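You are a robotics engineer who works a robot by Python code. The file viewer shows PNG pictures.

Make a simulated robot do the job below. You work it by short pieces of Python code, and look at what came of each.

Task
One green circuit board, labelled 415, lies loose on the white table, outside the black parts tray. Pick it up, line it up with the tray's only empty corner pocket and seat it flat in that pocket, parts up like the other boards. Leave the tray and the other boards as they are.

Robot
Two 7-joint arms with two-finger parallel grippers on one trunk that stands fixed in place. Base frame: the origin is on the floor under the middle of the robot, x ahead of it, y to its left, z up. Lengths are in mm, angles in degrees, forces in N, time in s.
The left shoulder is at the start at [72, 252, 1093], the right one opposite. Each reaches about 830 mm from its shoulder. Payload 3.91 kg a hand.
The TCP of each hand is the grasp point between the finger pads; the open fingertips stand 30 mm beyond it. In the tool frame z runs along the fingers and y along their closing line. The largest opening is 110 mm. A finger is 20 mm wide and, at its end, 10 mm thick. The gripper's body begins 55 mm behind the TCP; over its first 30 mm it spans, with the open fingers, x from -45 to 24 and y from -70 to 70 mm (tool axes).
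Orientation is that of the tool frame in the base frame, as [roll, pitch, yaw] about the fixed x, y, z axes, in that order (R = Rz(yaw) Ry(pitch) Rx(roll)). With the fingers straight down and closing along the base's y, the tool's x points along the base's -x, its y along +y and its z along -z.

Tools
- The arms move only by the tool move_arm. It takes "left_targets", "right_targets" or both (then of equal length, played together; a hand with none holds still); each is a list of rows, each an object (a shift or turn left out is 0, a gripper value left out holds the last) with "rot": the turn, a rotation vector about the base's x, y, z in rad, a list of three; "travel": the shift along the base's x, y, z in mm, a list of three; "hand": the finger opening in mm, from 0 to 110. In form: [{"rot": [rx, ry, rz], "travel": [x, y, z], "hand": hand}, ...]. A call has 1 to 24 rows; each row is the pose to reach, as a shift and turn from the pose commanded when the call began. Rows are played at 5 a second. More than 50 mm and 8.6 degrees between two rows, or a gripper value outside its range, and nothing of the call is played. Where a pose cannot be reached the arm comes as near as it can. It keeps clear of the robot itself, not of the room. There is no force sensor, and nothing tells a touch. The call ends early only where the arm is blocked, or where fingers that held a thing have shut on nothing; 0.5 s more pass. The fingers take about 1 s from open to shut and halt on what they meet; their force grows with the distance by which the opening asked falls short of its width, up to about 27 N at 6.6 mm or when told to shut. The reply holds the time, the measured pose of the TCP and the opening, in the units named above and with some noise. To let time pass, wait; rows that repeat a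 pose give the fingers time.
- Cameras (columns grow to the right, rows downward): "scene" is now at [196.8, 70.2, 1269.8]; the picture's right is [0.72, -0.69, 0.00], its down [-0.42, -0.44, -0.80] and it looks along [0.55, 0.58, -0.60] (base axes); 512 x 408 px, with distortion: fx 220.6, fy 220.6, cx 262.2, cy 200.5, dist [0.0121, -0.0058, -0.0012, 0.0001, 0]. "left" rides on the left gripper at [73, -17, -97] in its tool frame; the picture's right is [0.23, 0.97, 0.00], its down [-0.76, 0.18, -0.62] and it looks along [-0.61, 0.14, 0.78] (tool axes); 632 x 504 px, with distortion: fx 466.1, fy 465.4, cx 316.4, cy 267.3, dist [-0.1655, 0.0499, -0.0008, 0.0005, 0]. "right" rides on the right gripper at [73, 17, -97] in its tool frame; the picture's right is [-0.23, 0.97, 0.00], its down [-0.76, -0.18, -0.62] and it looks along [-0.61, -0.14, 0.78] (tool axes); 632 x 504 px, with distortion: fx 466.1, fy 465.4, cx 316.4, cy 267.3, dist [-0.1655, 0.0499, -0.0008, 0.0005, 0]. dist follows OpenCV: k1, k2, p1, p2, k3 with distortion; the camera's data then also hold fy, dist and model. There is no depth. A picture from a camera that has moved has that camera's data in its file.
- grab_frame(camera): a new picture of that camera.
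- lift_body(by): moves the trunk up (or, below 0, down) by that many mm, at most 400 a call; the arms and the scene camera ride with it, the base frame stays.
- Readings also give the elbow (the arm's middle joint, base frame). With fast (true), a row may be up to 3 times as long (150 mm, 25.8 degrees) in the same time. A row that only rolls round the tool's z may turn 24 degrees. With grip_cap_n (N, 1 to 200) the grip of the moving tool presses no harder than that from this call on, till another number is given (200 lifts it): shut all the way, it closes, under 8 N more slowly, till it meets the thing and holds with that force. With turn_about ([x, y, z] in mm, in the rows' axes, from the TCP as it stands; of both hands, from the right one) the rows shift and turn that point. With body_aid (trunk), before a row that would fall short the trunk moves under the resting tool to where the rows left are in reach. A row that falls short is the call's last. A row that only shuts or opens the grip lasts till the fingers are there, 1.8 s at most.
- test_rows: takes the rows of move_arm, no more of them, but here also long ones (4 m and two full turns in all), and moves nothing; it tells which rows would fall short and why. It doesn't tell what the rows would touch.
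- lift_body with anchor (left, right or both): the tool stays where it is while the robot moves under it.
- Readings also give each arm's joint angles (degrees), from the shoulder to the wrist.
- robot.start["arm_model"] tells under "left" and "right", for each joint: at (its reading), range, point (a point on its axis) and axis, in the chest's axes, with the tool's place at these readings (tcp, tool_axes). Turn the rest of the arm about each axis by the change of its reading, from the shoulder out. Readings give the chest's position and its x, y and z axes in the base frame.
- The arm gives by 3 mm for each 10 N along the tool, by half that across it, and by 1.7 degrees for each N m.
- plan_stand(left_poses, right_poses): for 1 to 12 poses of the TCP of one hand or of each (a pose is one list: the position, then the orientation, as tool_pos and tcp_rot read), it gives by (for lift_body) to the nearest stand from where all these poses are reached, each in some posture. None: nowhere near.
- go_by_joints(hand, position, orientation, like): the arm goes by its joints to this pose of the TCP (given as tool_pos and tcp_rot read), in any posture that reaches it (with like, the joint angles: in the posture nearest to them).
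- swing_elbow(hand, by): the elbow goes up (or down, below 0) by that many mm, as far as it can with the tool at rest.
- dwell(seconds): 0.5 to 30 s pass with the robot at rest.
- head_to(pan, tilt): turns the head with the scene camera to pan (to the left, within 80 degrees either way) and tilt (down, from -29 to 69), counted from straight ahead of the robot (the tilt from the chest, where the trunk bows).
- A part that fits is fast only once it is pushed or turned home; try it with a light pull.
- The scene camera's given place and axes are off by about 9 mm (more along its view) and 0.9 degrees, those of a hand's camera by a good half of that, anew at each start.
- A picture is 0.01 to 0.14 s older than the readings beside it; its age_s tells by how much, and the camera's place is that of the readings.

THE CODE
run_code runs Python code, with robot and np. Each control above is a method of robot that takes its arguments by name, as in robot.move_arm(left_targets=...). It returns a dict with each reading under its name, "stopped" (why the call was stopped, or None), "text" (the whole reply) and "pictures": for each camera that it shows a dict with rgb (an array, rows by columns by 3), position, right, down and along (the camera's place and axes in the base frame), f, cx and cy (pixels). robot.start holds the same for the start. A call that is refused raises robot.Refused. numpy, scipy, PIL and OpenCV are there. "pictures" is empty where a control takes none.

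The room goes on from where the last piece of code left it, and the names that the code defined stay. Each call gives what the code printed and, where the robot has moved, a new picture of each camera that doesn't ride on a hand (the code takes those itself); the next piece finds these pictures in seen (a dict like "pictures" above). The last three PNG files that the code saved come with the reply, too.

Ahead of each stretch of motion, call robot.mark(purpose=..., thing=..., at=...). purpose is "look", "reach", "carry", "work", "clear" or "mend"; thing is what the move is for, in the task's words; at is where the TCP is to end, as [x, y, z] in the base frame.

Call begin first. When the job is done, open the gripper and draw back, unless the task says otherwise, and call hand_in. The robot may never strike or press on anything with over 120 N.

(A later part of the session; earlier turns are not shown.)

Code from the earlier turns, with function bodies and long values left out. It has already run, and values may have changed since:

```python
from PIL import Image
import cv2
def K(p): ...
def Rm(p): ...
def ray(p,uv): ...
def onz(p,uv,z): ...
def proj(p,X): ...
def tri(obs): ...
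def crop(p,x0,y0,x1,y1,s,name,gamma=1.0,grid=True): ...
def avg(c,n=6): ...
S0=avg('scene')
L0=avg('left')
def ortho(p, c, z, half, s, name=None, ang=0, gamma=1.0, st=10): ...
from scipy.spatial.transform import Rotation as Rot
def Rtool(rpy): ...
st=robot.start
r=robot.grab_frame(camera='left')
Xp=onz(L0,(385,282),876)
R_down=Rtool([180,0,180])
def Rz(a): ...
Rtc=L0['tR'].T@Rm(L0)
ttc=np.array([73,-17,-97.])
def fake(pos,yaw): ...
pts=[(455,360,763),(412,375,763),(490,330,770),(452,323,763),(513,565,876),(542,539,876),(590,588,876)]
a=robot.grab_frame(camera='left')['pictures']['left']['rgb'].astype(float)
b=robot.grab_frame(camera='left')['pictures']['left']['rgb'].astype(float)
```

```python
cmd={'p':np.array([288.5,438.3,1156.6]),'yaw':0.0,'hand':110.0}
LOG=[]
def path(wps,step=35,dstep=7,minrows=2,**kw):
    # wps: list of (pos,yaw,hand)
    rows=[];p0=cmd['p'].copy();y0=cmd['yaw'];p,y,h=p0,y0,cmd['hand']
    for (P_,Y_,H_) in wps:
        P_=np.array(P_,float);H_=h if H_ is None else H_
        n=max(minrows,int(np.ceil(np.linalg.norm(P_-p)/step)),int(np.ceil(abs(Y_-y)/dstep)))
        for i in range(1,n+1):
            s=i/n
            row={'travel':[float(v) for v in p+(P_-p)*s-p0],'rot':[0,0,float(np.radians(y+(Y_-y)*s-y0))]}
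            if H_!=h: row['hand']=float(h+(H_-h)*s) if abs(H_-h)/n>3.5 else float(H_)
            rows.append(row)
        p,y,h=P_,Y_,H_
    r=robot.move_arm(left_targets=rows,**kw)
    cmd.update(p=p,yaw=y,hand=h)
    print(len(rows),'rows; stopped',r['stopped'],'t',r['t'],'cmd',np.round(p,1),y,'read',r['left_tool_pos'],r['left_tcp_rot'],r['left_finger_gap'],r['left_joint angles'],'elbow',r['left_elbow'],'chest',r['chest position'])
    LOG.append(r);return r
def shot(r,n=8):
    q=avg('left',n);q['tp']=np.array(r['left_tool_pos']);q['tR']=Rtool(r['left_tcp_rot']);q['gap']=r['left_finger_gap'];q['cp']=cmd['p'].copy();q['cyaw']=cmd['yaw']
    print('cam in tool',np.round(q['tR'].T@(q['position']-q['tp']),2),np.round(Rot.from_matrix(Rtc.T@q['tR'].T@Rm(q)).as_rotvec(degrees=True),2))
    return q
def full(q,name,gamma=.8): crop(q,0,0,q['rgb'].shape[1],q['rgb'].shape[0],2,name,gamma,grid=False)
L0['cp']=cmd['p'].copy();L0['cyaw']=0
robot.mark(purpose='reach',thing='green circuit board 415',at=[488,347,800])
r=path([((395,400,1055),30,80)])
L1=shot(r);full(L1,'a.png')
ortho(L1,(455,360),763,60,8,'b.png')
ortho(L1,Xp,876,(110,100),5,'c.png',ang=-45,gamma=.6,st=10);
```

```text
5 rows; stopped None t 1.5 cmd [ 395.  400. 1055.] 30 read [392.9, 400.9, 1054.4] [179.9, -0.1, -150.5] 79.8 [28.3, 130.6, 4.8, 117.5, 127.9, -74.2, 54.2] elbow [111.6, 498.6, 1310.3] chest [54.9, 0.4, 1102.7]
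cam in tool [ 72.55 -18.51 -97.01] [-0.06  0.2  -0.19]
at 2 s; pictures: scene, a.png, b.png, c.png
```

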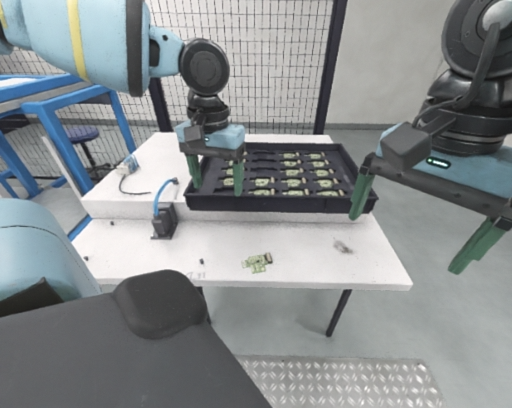

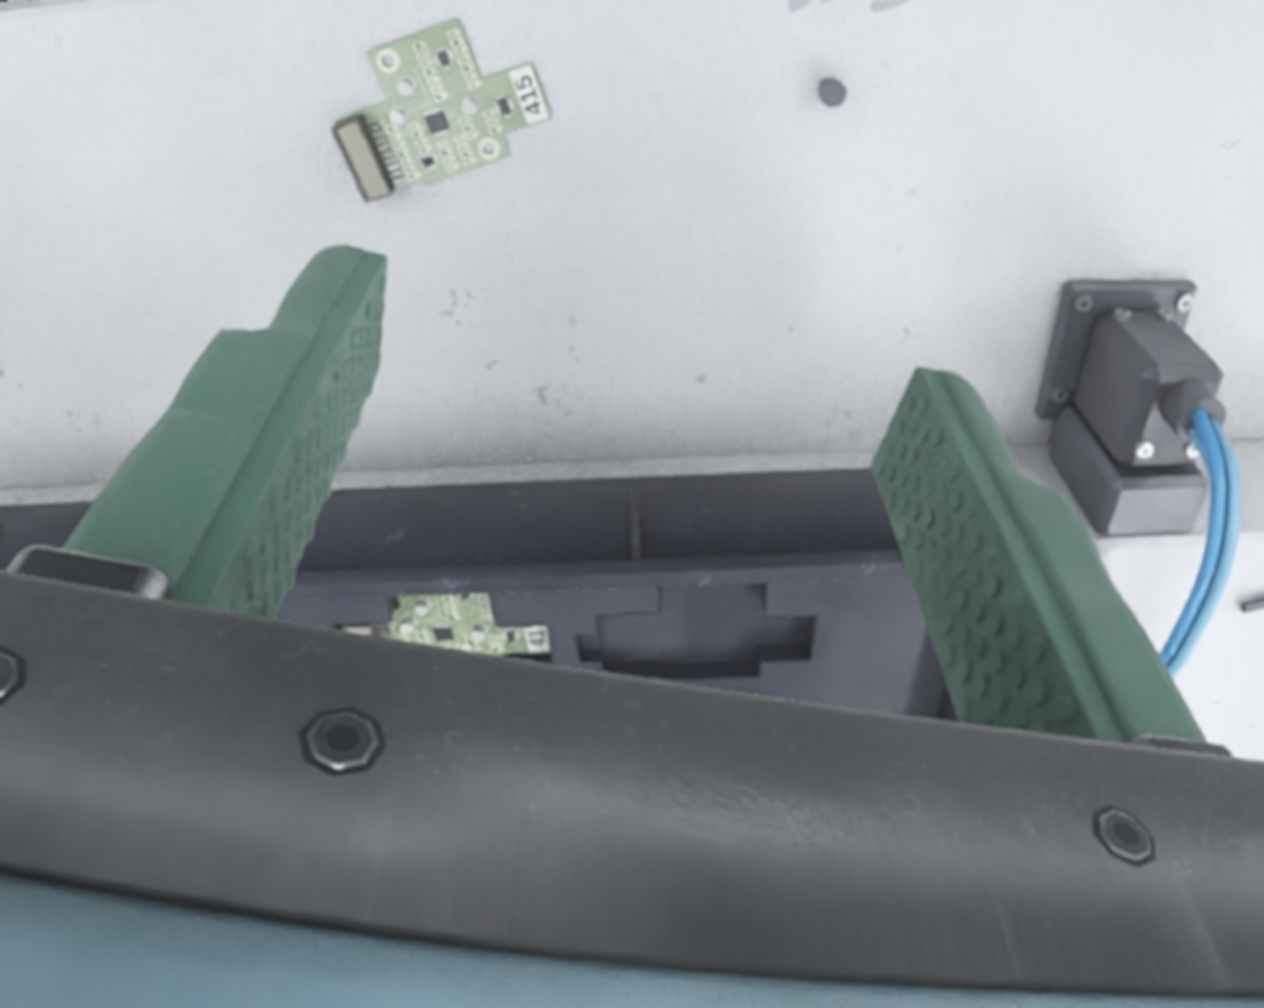

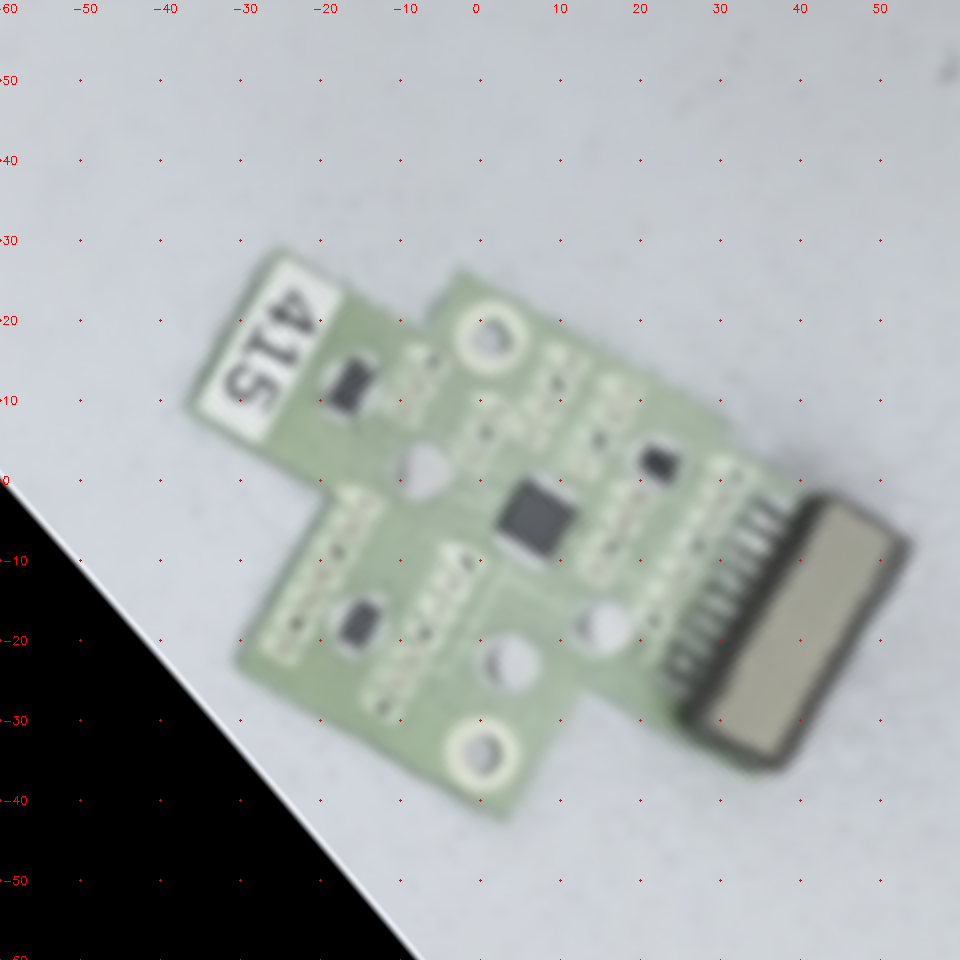

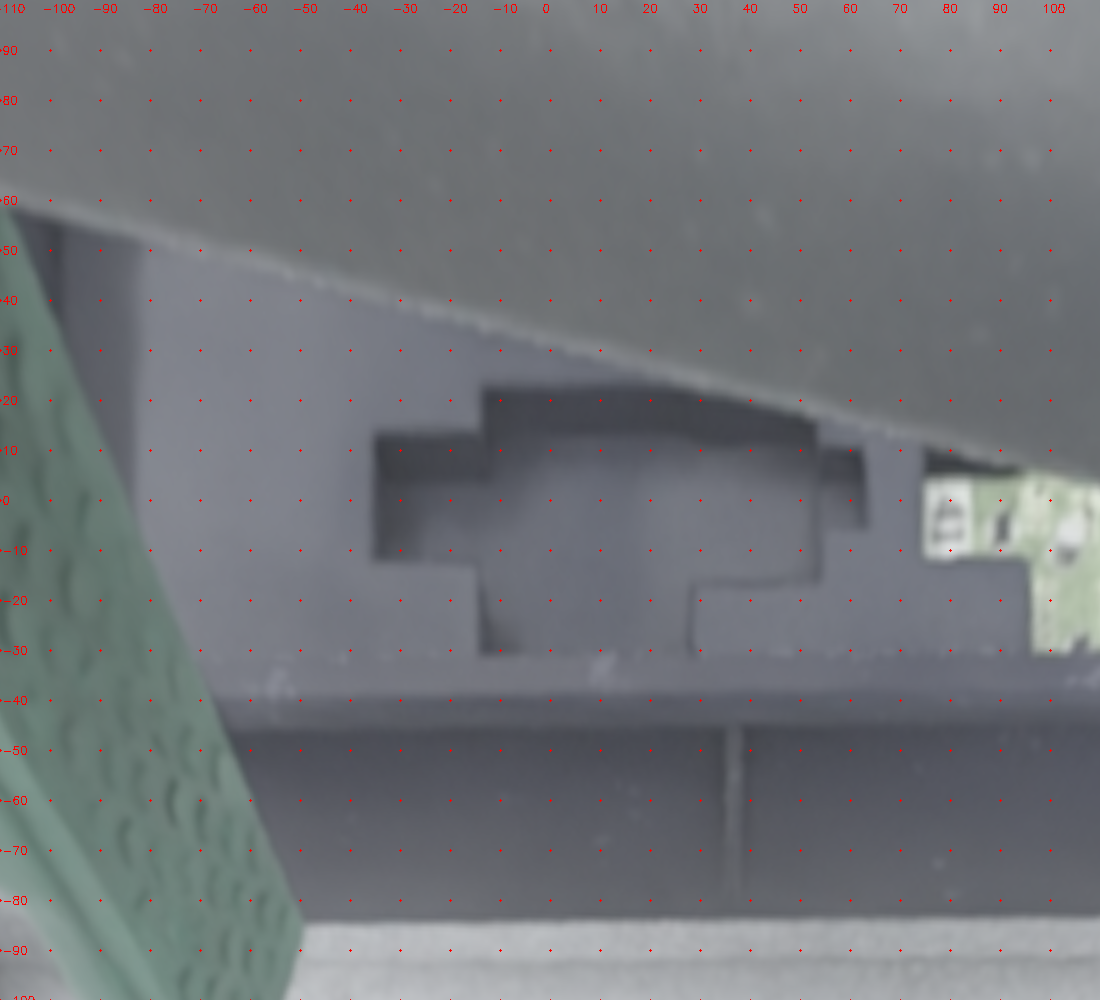

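```python
for i in range(3):
    p=robot.grab_frame(camera='left')['pictures']['left'];print(p['position'],p['along'],p['right'])
print(L1['position'],L1['along'])
L1=shot(r)
r=path([((490,343,880),60,50)])
for i in range(4):
    p=robot.grab_frame(camera='left')['pictures']['left'];print(p['position'],p['along'],p['right'])
L2=shot(r);full(L2,'a.png')
ortho(L2,(455,360),763,60,8,'b.png');
```

```text
[ 339.1  349.  1151.5] [ 0.455   0.4235 -0.7833] [-0.6793  0.7338  0.0022]
[ 339.1  349.  1151.5] [ 0.455   0.4235 -0.7833] [-0.6793  0.7338  0.0022]
[ 339.1  349.  1151.5] [ 0.455   0.4235 -0.7833] [-0.6793  0.7338  0.0022]
[ 339.1  349.  1151.5] [ 0.455   0.4235 -0.7833]
cam in tool [ 72.55 -18.51 -97.01] [-0.06  0.2  -0.19]
6 rows; stopped None t 3.3 cmd [490. 343. 880.] 60 read [490.7, 340.9, 881.1] [179.9, 0.1, -119.9] 50.0 [-17.4, 135.0, 25.9, 107.0, 113.0, -55.0, 98.2] elbow [272.5, 478.4, 1235.5] chest [54.5, 0.3, 1102.9]
[471.2 270.9 977.6] [ 0.179   0.6002 -0.7795] [-0.9579  0.2871  0.0011]
[471.2 270.9 977.6] [ 0.179   0.6002 -0.7795] [-0.9579  0.2871  0.0011]
[471.2 270.9 977.6] [ 0.179   0.6002 -0.7795] [-0.9579  0.2871  0.0011]
[471.2 270.9 977.6] [ 0.179   0.6002 -0.7795] [-0.9579  0.2871  0.0011]
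cam in tool [ 70.23 -17.82 -96.65] [-0.21  0.14 -0.14]
at 3 s; pictures: scene, a.png, b.png
```

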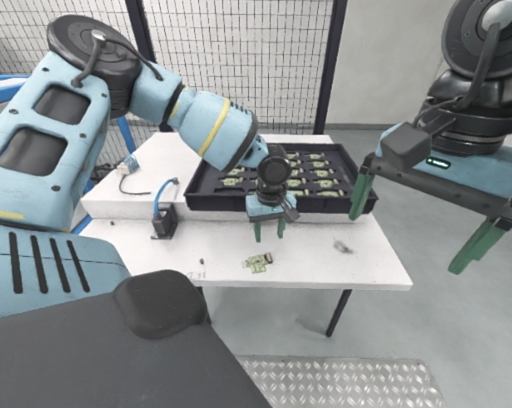

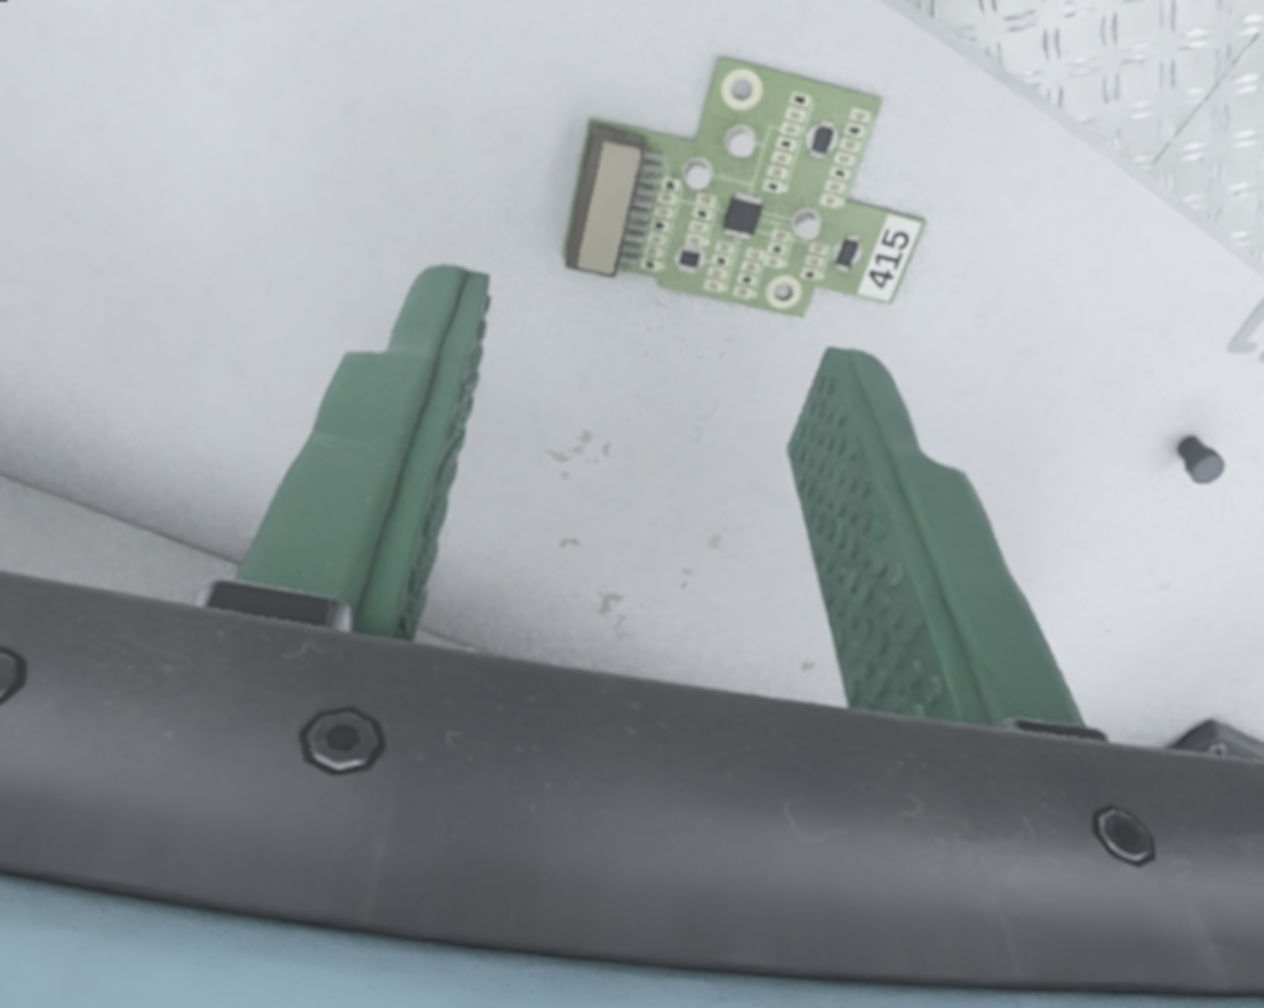

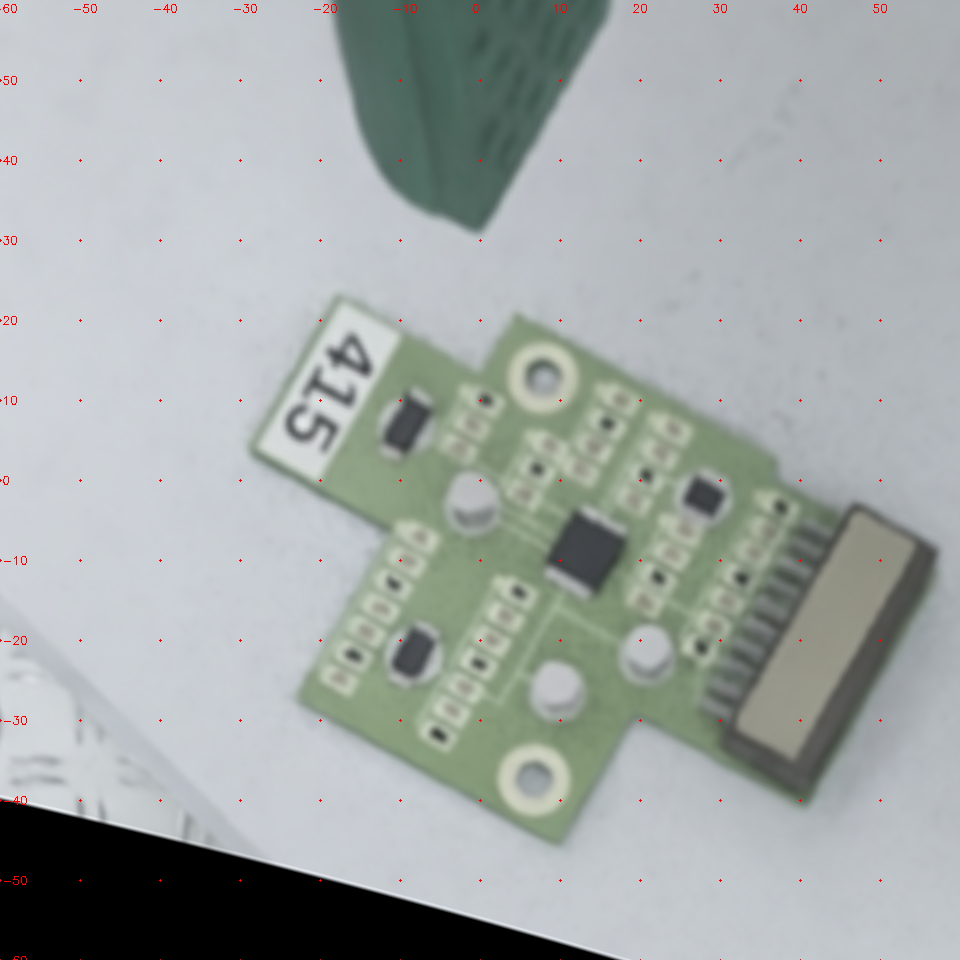

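```python
for q in (L0,L1,L2):
    Rt=Rm(q)@Rtc.T
    print(np.round(q['position']-Rt@ttc-q['cp'],2),np.round(q['tp']-q['cp'],2),np.round(Rot.from_matrix(Rt@(Rz(q['cyaw'])@R_down).T).as_rotvec(degrees=True),2))
def tiles(items,name,h=12,s=14,gamma=.7,cols=4):
    ims=[]
    for q,(u,v) in items:
        u=int(round(u));v=int(round(v))
        pad=np.pad(q['rgb'],((h,h),(h,h),(0,0)))
        a=pad[v:v+2*h+1,u:u+2*h+1].astype(np.float32)
        a=cv2.resize(a,None,fx=s,fy=s,interpolation=cv2.INTER_CUBIC)
        a=(a-a.min())/(a.max()-a.min()); a=(255*a**gamma).astype(np.uint8).copy()
        for x in range(u-h,u+h+1):
            for y in range(v-h,v+h+1):
                if x%5==0 and y%5==0: cv2.circle(a,(int((x-u+h+.5)*s),int((y-v+h+.5)*s)),1,(255,0,0),-1)
            if x%5==0: cv2.putText(a,str(x),(int((x-u+h+.5)*s)-12,12),0,.38,(255,0,0),1)
        for y in range(v-h,v+h+1):
            if y%5==0: cv2.putText(a,str(y),(1,int((y-v+h+.5)*s)+4),0,.38,(255,0,0),1)
        ims.append(a)
    for (q,(u,v)),a in zip(items,ims):
        cv2.drawMarker(a,(int((u-round(u)+h+.5)*s),int((v-round(v)+h+.5)*s)),(0,0,255),cv2.MARKER_CROSS,12,1)
    while len(ims)%cols: ims.append(np.zeros_like(ims[0]))
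    Image.fromarray(np.vstack([np.hstack(ims[i:i+cols]) for i in range(0,len(ims),cols)])).save(name)
tiles([(L0,(142.3,117.5)),(L0,(140.8,176)),(L0,(501.3,193)),(L0,(475.5,240.5)),
       (L1,(193,127.5)),(L1,(189.5,185)),(L1,(458.5,183.5)),(L1,(435,233.5)),
       (L2,(244.5,137.5)),(L2,(237,193)),(L2,(414.5,173)),(L2,(393,225))],'a.png')
crop(L2,270,15,475,170,7,'b.png',.8)
```

```text
[ 1.27 -0.34  0.27] [-0.6  0.4  0. ] [ 0.1 -0.1  0. ]
[-1.17  0.17 -0.51] [-2.1  0.9 -0.6] [ 0.1   0.12 -0.23]
[2.62 0.31 1.05] [ 0.7 -2.1  1.1] [ 0.35 -0.01  0.3 ]
at 3 s; pictures: a.png, b.png
```

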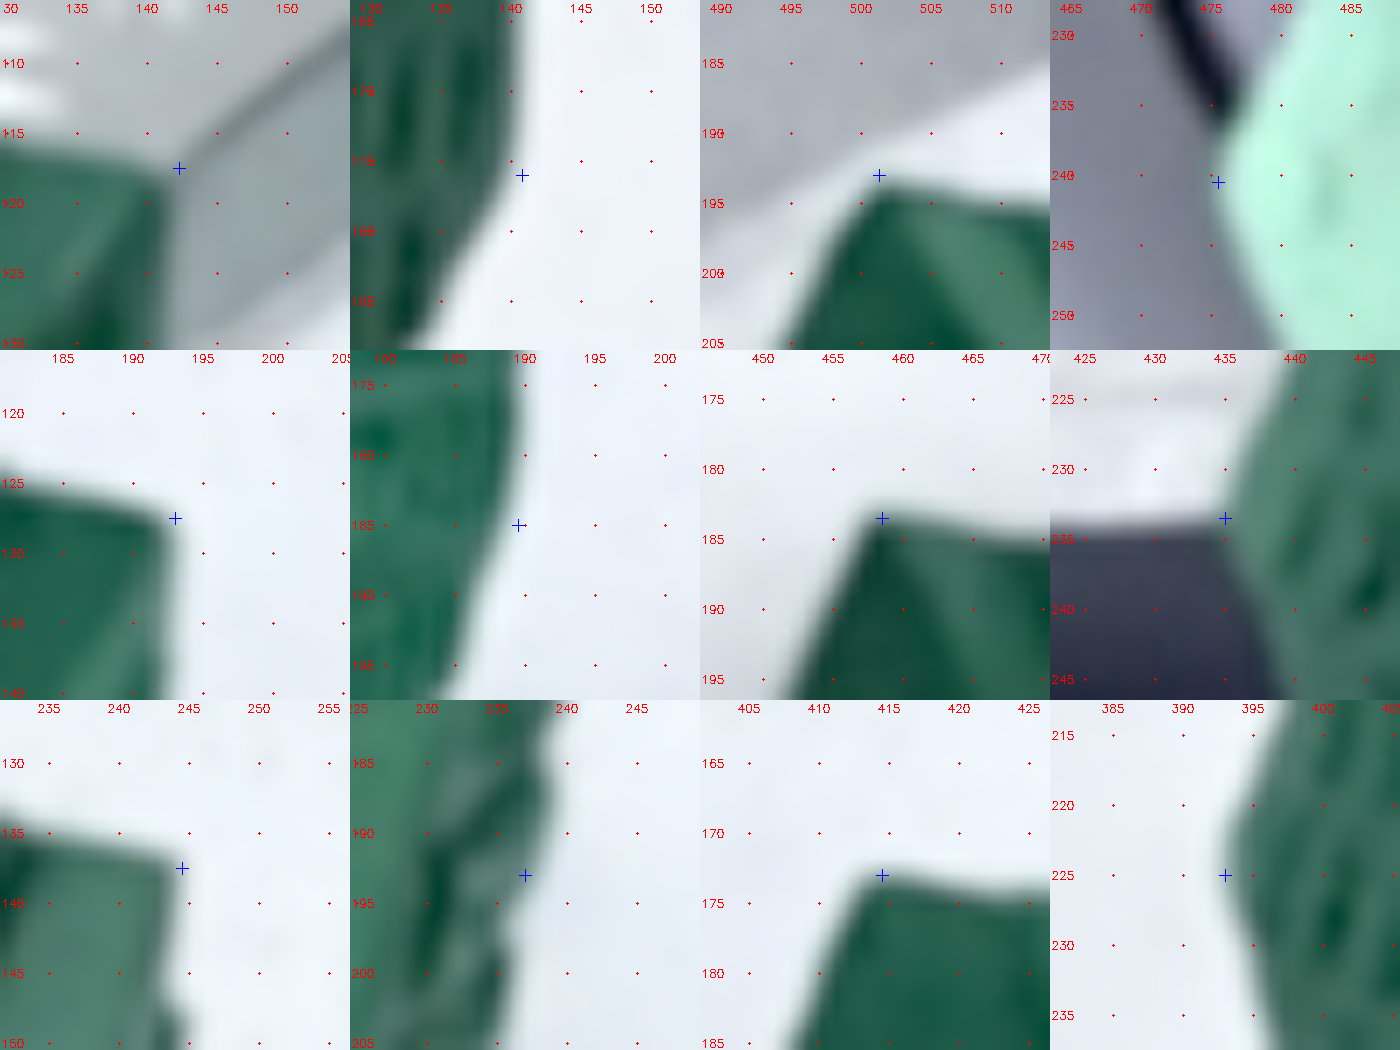

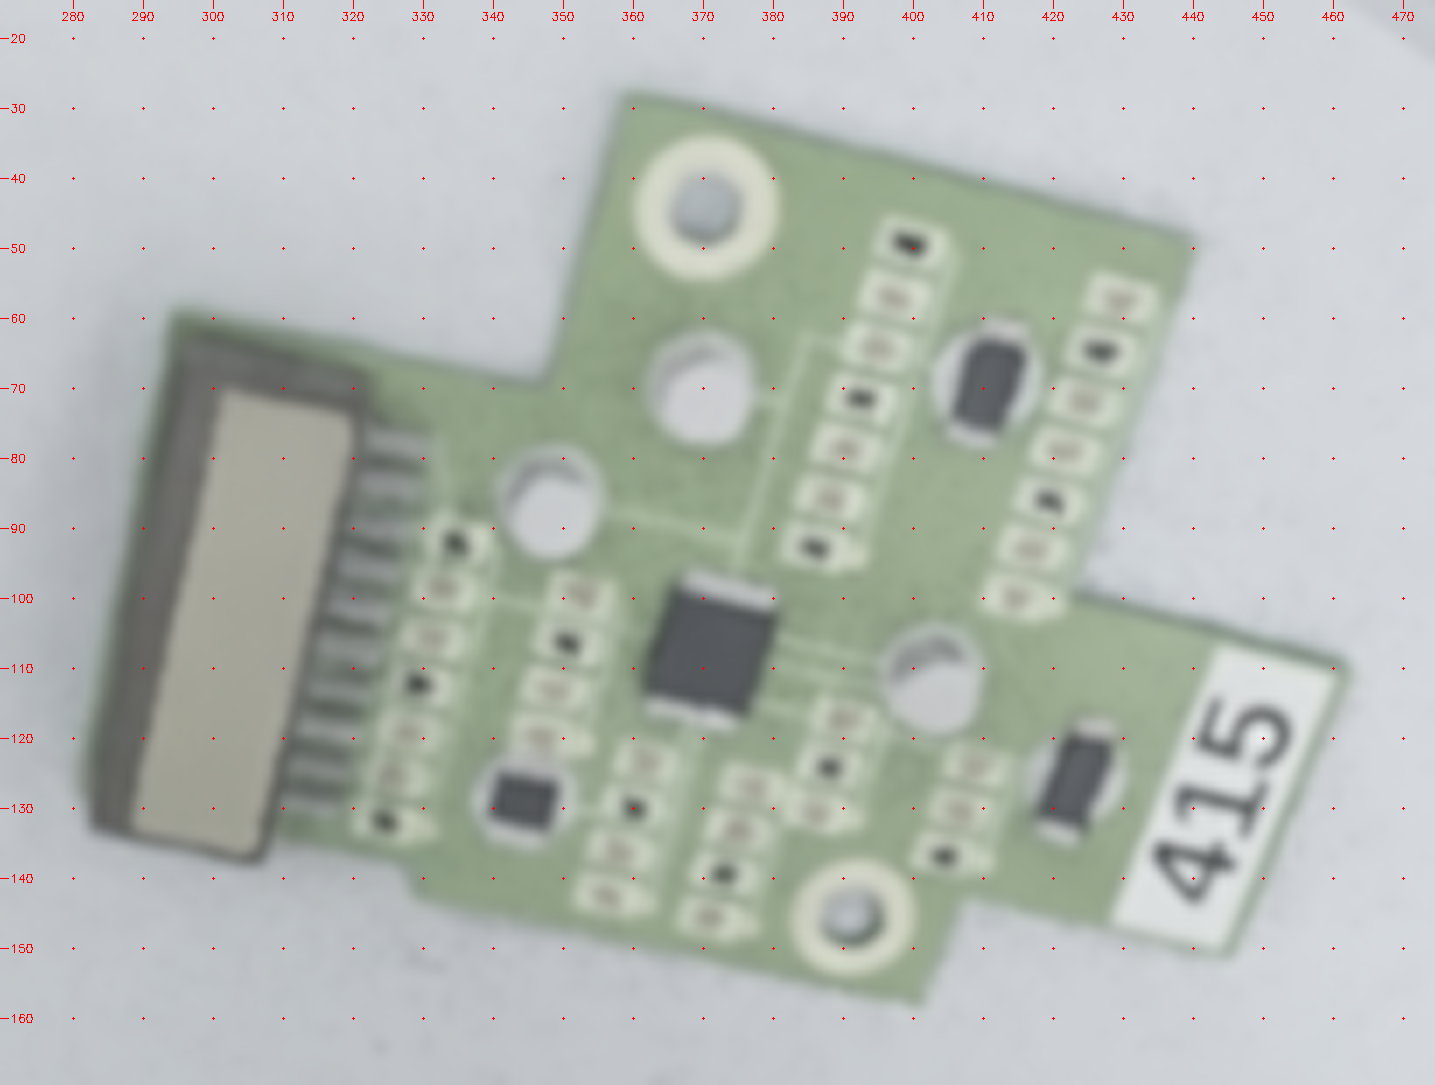

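```python
from scipy.optimize import least_squares
def o2px(q,c,z,half,s,ang,xy):
    hx,hy=(half,half) if np.isscalar(half) else half
    u=np.array([np.cos(np.radians(ang)),np.sin(np.radians(ang))]);v=np.array([-u[1],u[0]])
    a=xy[0]/s-hx;b=hy-xy[1]/s
    return proj(q,[*(np.array(c[:2])+a*u+b*v),z])[0]
def dark(q,uv,r=3):
    g=cv2.GaussianBlur(q['rgb'].mean(2).astype(np.float32),(0,0),0.7);u,v=uv
    for it in range(8):
        P_=cv2.getRectSubPix(g,(2*r+1,2*r+1),(float(u),float(v)));w=np.clip((np.median(P_)+P_.min())/2+0.2*(np.median(P_)-P_.min())-P_,0,None)
        yy,xx=np.mgrid[-r:r+1,-r:r+1];u+=(w*xx).sum()/w.sum();v+=(w*yy).sum()/w.sum()
    return np.array([u,v])
V=[L0,L1,L2]
names=['ringA','ringB']+['d%d'%i for i in range(13)]+['chip','c1','c2','c3','k0','k1','k2','k3']
o2=[(370.4,44.3),(391.2,145.5),(399.4,49.3),(392.5,71.5),(386,92.8),(426.8,64.8),(419.3,86.1),(334.7,92.3),(329.3,112.3),(324.5,131.8),(350.6,106.3),(360.1,130),(373,139.3),(388.1,124.1),(404.5,136.8),(371,107.6),(411,69.7),(423,126.2),(344.3,129),(301.3,69.8),(320.5,73.8),(306.3,136.2),(288,132.7)]
o1=[(482,754),(491,337),(383,707),(425,634),(468,562),(297,624),(340,552),(655,621),(699,546),(738,476),(611,547),(600,440),(558,384),(487,433),(434,362),(536,519),(360,624),(351,386),(658,465),(769,757),(703,722),(826,501),(892,538)]
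o0=[(435,709),(441,294),(337,667),(379,596),None,(251,585),(292,511),(610,578),None,None,(563,503),(550,397),None,(436,391),None,(488,478),(311,583),(304,345),(610,422),(730,730),(664,694),(790,471),(857,508)]
OBS=[]
for n,a,b,c in zip(names,o0,o1,o2):
    if a: OBS.append((0,n,o2px(L0,(455,360),763,60,8,0,a),.4))
    OBS.append((1,n,o2px(L1,(455,360),763,60,8,0,b),.3))
    OBS.append((2,n,np.array(c),.3))
for n,a,b,c in [('t0',(560,432),(490,364),(569,543)),('t1',(709,373),(701,379),(808,665)),('t2',(595,378),(572,320),(715,542))]:
    for i,(uv,rr) in enumerate(zip((a,b,c),(3,4,6))):
        d=dark(V[i],np.array(uv)/2-.25,rr);OBS.append((i,n,d,.5))
for i,uv in enumerate([(668,143),(832,92),(1207,468)]): OBS.append((i,'peg',np.array(uv)/2-.25,1))
for n,a,b in [('p0',(342,429),(373,433)),('p1',(450,383),(481,386)),('p2',(833,450),(865,449)),('p3',(835,528),(867,529)),('p4',(787,582),(821,583)),('p5',(341,559),(372,562))]:
    OBS.append((0,n,o2px(L0,Xp,876,(110,100),5,-45,a),.5));OBS.append((1,n,o2px(L1,Xp,876,(110,100),5,-45,b),.5))
for n,a,b in [('s0',(1051,128),(1186,302)),('s1',(962,174),(1084,303)),('s2',(993,249),(1060,394)),('s3',(1053,271),(1145,450))]:
    OBS.append((0,n,np.array(a)/2-.25,.6));OBS.append((1,n,np.array(b)/2-.25,.6))
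FING=[((1,-55),(142.0,117.4),.4),((-1,-55),(140.5,176),1),((1,55),(501.0,193),.4),((-1,55),(475.3,240.3),.7),
      ((1,-40),(193,127.4),.4),((-1,-40),(189.3,184),1.2),((1,40),(457.8,183),.4),((-1,40),(434.8,232.5),.7),
      ((1,-25),(244.3,137),.4),((1,25),(413.4,173),.4),((-1,25),(392.6,224),.7)]
def toolpose(q):
    Rc=Rm(q)@Rtc.T;Rk=Rz(q['cyaw'])@R_down
    Rr=Rot.from_matrix([Rc,q['tR'],Rk]).mean(weights=[1,1,.5]).as_matrix()
    return (q['position']-Rc@ttc+q['tp']+.7*q['cp'])/2.7,Rr
KK=K(L0);DD=np.array(L0['dist'])
def pc(c):
    c=np.atleast_2d(c);x=c[:,0]/c[:,2];y=c[:,1]/c[:,2];r2=x*x+y*y;k1,k2,p1,p2,_=DD;f=1+k1*r2+k2*r2*r2
    return np.stack([(x*f+2*p1*x*y+p2*(r2+2*x*x))*KK[0,0]+KK[0,2],(y*f+p1*(r2+2*y*y)+2*p2*x*y)*KK[1,1]+KK[1,2]],1)
def BA(V,OBS,FING,fw=1):
    pn=sorted({o[1] for o in OBS});pi={n:i for i,n in enumerate(pn)}
    X0=np.array([tri([(V[o[0]],o[2]) for o in OBS if o[1]==n])[0] for n in pn])
    T=[toolpose(q) for q in V];nv=len(V)
    vi=np.array([o[0] for o in OBS]);xi=np.array([pi[o[1]] for o in OBS]);uv=np.array([o[2] for o in OBS]);sg=np.array([o[3] for o in OBS])
    fb=[pi[n] for n in pn if n[0] in 'rd'];ft=[pi[n] for n in pn if n[0]=='t'];fk=[pi[n] for n in pn if n[0]=='k'];fp=[pi[n] for n in pn if n[0]=='p' and n!='peg']
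    def un(x):
        t=ttc+x[:3];R_=Rtc@Rot.from_rotvec(np.radians(x[3:6])).as_matrix()
        d=x[8:8+6*nv].reshape(nv,6)
        TT=[(T[i][0]+d[i,:3],Rot.from_rotvec(np.radians(d[i,3:])).as_matrix()@T[i][1]) for i in range(nv)]
        return t,R_,d,TT,x[8+6*nv:].reshape(-1,3)
    def f(x):
        t,R_,d,TT,X=un(x)
        C=np.array([a+b@t for a,b in TT]);RR=np.array([b@R_ for a,b in TT])
        c=np.einsum('ni,nij->nj',X[xi]-C[vi],RR[vi])
        F=np.array([[a[0]*(10+x[6]),a[1]+np.sign(a[1])*x[7],30] for a,_,_ in FING])
        res=[((pc(c)-uv)/sg[:,None]).ravel(),fw*((pc((F-t)@R_)-np.array([b for _,b,_ in FING]))/np.array([s for _,_,s in FING])[:,None]).ravel(),x[:3]/4,x[3:6]/.5,x[6:8]/.5,(d[:,:3]/.6).ravel(),(d[:,3:]/.12).ravel()]
        for g in (fb,ft,fk,fp):
            if g: res.append((X[g,2]-X[g,2].mean())/.15)
        return np.concatenate(res)
    s=least_squares(f,np.concatenate([np.zeros(8+6*nv),X0.ravel()]),loss='soft_l1',f_scale=2)
    t,R_,d,TT,X=un(s.x);cov=np.linalg.inv(s.jac.T@s.jac)
    print('mount',np.round(s.x[:8],2),'+-',np.round(np.sqrt(np.diag(cov))[:8],2));print('pose d',np.round(d,2).tolist())
    rr=f(s.x);n=2*len(OBS);print('rms',rr[:n].std().round(2),'fing',np.round(rr[n:n+2*len(FING)],1))
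    print('bad',[(OBS[i][0],OBS[i][1],np.round(rr[2*i:2*i+2],1).tolist()) for i in range(len(OBS)) if np.abs(rr[2*i:2*i+2]).max()>2.5])
    W=[]
    for q,(a,b) in zip(V,TT):
        w=dict(q);Rc=b@R_;w.update(position=a+b@t,right=Rc[:,0],down=Rc[:,1],along=Rc[:,2],T=a,TR=b);W.append(w)
    return W,{n:X[pi[n]] for n in pn},t,R_
for fw in (0.001,1):
    W,PT,tC,RC=BA(V,OBS,FING,fw)
    print({k:np.round(v,1).tolist() for k,v in PT.items() if k[0]!='d'}); print(W[2]['T'])
```

```text
mount [-2.48 -1.84  0.06 -0.64  0.02  0.62  0.    0.  ] +- [2.64 2.61 4.   0.25 0.31 0.44 0.5  0.5 ]
pose d [[0.12, -0.22, 0.27, -0.04, -0.09, 0.05], [-0.33, 0.22, -0.41, -0.0, 0.12, 0.03], [0.2, -0.0, 0.13, 0.04, 0.0, -0.11]]
rms 0.38 fing [ 0.  0.  0.  0. -0.  0. -0.  0.  0.  0.  0.  0. -0.  0. -0.  0.  0.  0.
 -0.  0. -0.  0.]
bad []
{'c1': [446.4, 345.8, 750.9], 'c2': [446.0, 376.5, 750.2], 'c3': [485.3, 366.1, 750.7], 'chip': [469.5, 359.1, 750.4], 'k0': [496.0, 328.6, 758.5], 'k1': [488.0, 333.1, 758.5], 'k2': [503.9, 360.8, 758.5], 'k3': [512.1, 356.2, 758.5], 'p0': [507.8, 608.5, 871.0], 'p1': [530.2, 599.4, 871.0], 'p2': [575.7, 533.6, 871.0], 'p3': [564.2, 521.9, 871.0], 'p4': [549.6, 520.9, 871.0], 'p5': [488.5, 589.8, 871.0], 'peg': [349.9, 470.1, 759.9], 'ringA': [462.3, 328.9, 750.3], 'ringB': [464.1, 382.5, 750.3], 's0': [291.5, 664.6, 761.5], 's1': [328.2, 628.5, 759.8], 's2': [364.0, 664.3, 758.4], 's3': [348.2, 668.8, 821.5], 't0': [547.6, 447.6, 747.9], 't1': [485.2, 529.6, 747.9], 't2': [503.1, 461.8, 747.9]}
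[491.42623097 342.33476969 880.92596906]
mount [-6.46 -1.45  0.08 -0.43  0.31  0.23 -0.36  0.79] +- [0.5  0.39 0.54 0.17 0.15 0.07 0.08 0.17]
pose d [[-0.01, -0.17, 0.11, -0.04, -0.04, 0.06], [-0.48, 0.23, -0.53, 0.01, 0.19, 0.02], [0.49, -0.06, 0.39, 0.07, -0.02, -0.12]]
rms 0.39 fing [-0.6  0.8  0.2  0.1 -1.6  0.3  0.3  0.7  0.3 -0.7 -0.8  0.6  0.6  0.
  0.8  0.   0.5 -0.  -0.4 -0.8  0.8 -0.1]
bad []
{'c1': [447.8, 348.0, 752.2], 'c2': [447.1, 378.6, 751.3], 'c3': [486.3, 368.5, 751.8], 'chip': [470.6, 361.4, 751.6], 'k0': [497.2, 331.3, 759.7], 'k1': [489.2, 335.7, 759.7], 'k2': [504.8, 363.4, 759.7], 'k3': [513.0, 358.9, 759.7], 'p0': [507.0, 610.1, 871.2], 'p1': [529.3, 601.2, 871.2], 'p2': [575.0, 536.2, 871.2], 'p3': [563.8, 524.4, 871.2], 'p4': [549.3, 523.3, 871.2], 'p5': [488.0, 591.5, 871.2], 'peg': [350.7, 471.0, 760.7], 'ringA': [463.7, 331.3, 751.5], 'ringB': [465.1, 384.7, 751.5], 's0': [290.9, 664.3, 762.2], 's1': [327.7, 628.6, 760.7], 's2': [363.2, 664.6, 758.9], 's3': [347.6, 669.0, 822.0], 't0': [547.6, 450.2, 748.6], 't1': [484.8, 531.2, 748.5], 't2': [503.3, 464.0, 748.6]}
[491.72155271 342.2791669  881.19127012]
at 3 s; pictures: none, as the robot has not moved
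```

```python
Ck=np.mean([PT['k%d'%i] for i in range(4)],0);print(Ck)
ortho(W[2],Ck,759.7,(35,30),16,'a.png',ang=-29.6,st=5,gamma=.8)
ortho(W[2],Ck+np.array([-35*.87,35*.494,0]),751.5,(55,50),10,'b.png',ang=-29.6,st=5,gamma=.8)
ortho(W[0],(560,590),871.2,(75,75),7,'c.png',ang=-45,st=5,gamma=.6)
for n,a,b,c in [('capA',(568,590),(606,628),(348.5,88)),('capB',(474,628),(514,664),(370,71.5))]:
    print(n,tri([(W[0],o2px(L0,(455,360),763,60,8,0,a)),(W[1],o2px(L1,(455,360),763,60,8,0,b)),(W[2],c)]))
```

```text
[501.04682469 347.33404003 759.71965146]
capA (array([478.73695873, 347.52149224, 755.19109519]), [array([-0.1, -0.2]), array([-0.2,  0.4]), array([0.1, 0.2])])
capB (array([466.9798054 , 342.78200777, 754.91848081]), [array([ 0. , -0.1]), array([-0.3,  0.1]), array([0.1, 0.2])])
at 3 s; pictures: a.png, b.png, c.png
```

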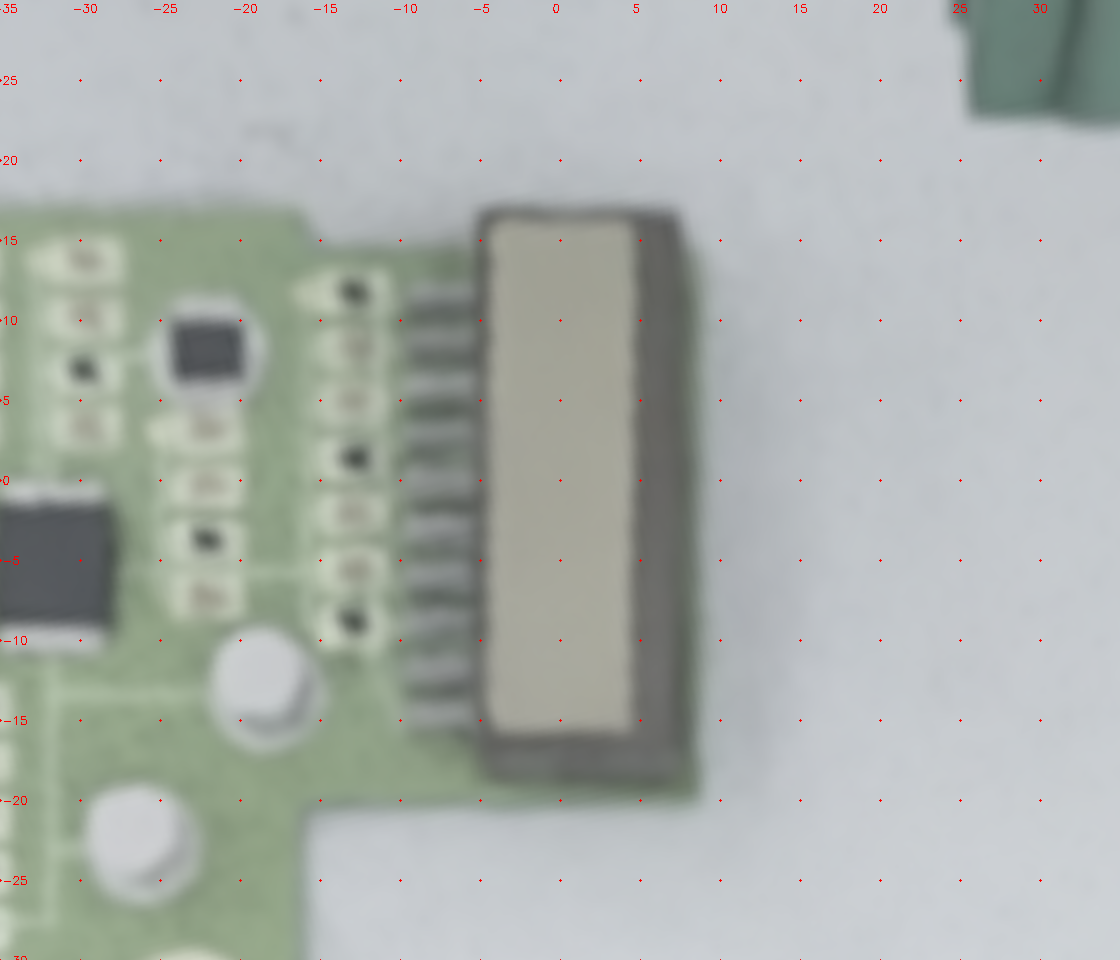

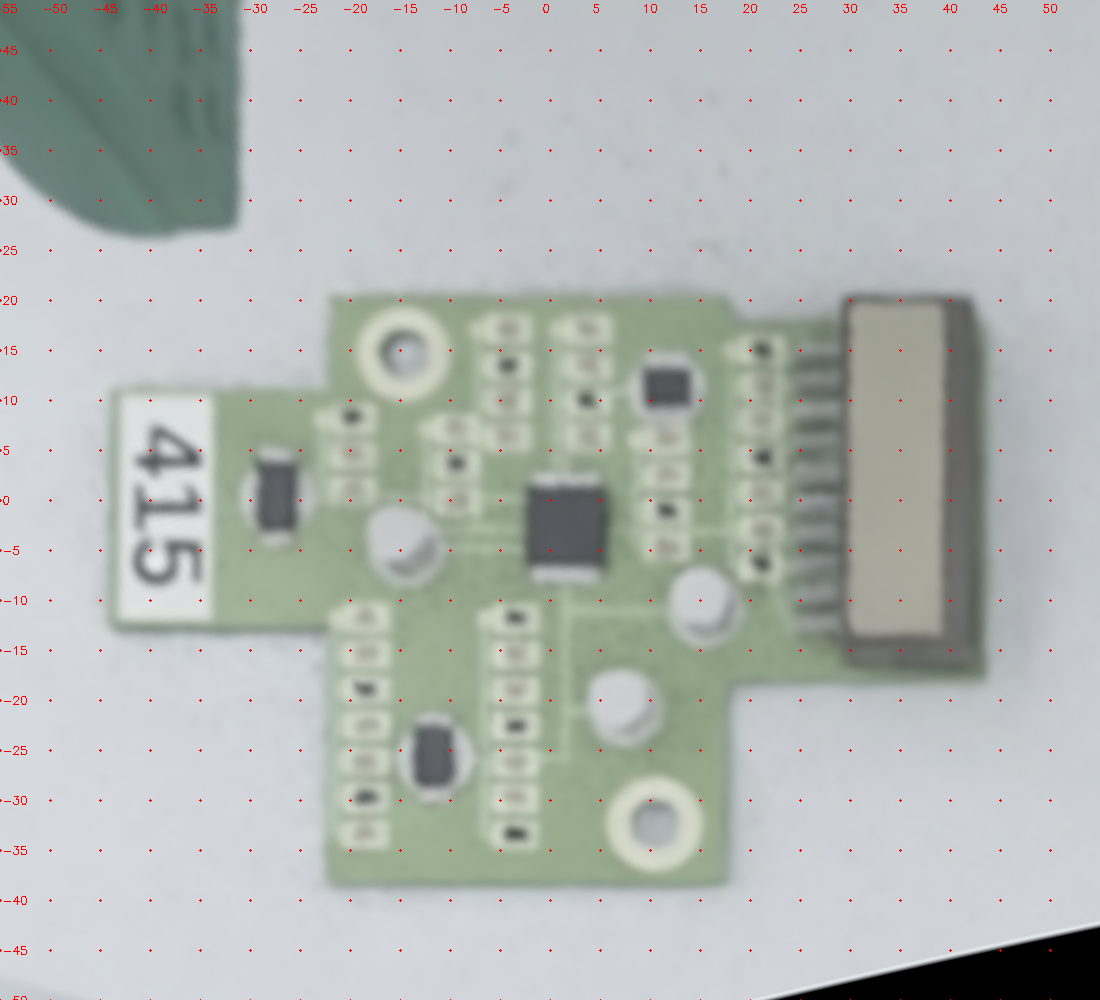

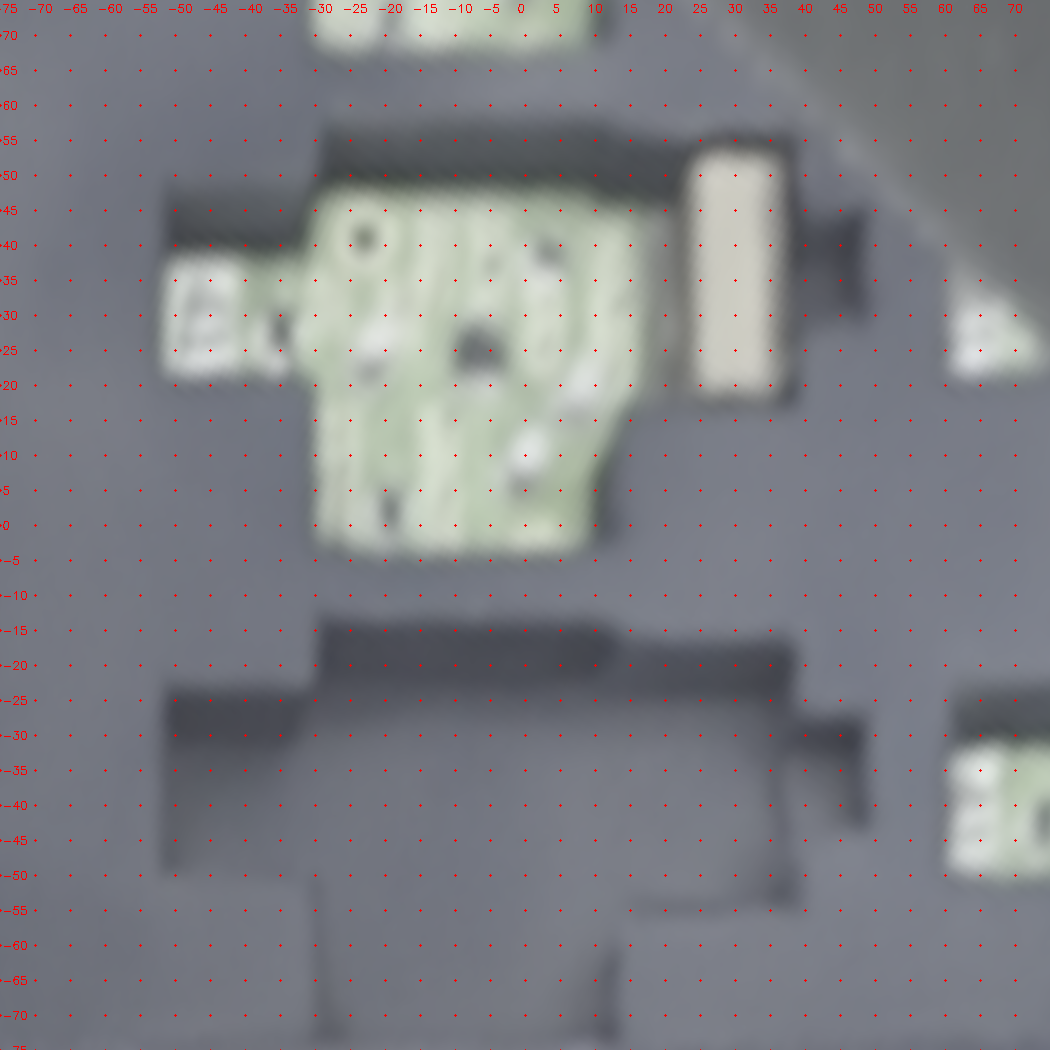

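```python
robot.mark(purpose='reach',thing='green circuit board 415',at=[502,347,786])
r=path([((501,347.2,799),60.3,26)],step=22)
L3=shot(r);full(L3,'a.png')
def cal(q):
    a,b=toolpose(q);w=dict(q);Rc=b@RC;w.update(position=a+b@tC,right=Rc[:,0],down=Rc[:,1],along=Rc[:,2],T=a,TR=b);return w
W3=cal(L3);print(W3['T'])
ortho(W3,Ck+np.array([-35*.87,35*.494,0]),751.5,(55,50),10,'b.png',ang=-29.6,st=5,gamma=.8)
crop(L3,260,90,400,230,8,'c.png',.8)
print(proj(W3,[PT['k%d'%i] for i in range(4)]))
```

```text
4 rows; stopped None t 4.7 cmd [501.  347.2 799. ] 60.3 read [500.5, 346.7, 802.0] [179.8, 0.0, -119.9] 25.8 [-31.2, 135.6, 28.9, 101.4, 106.6, -48.7, 99.7] elbow [301.0, 473.1, 1187.8] chest [54.8, 0.4, 1102.9]
cam in tool [ 70.67 -16.99 -97.16] [-0.22  0.02 -0.03]
[501.08404481 347.71933877 801.39499135]
[[319.61598378 116.11471985]
 [348.36145388 121.91398557]
 [324.8605436  207.32439808]
 [298.55115256 202.58583571]]
at 5 s; pictures: scene, a.png, b.png, c.png
```

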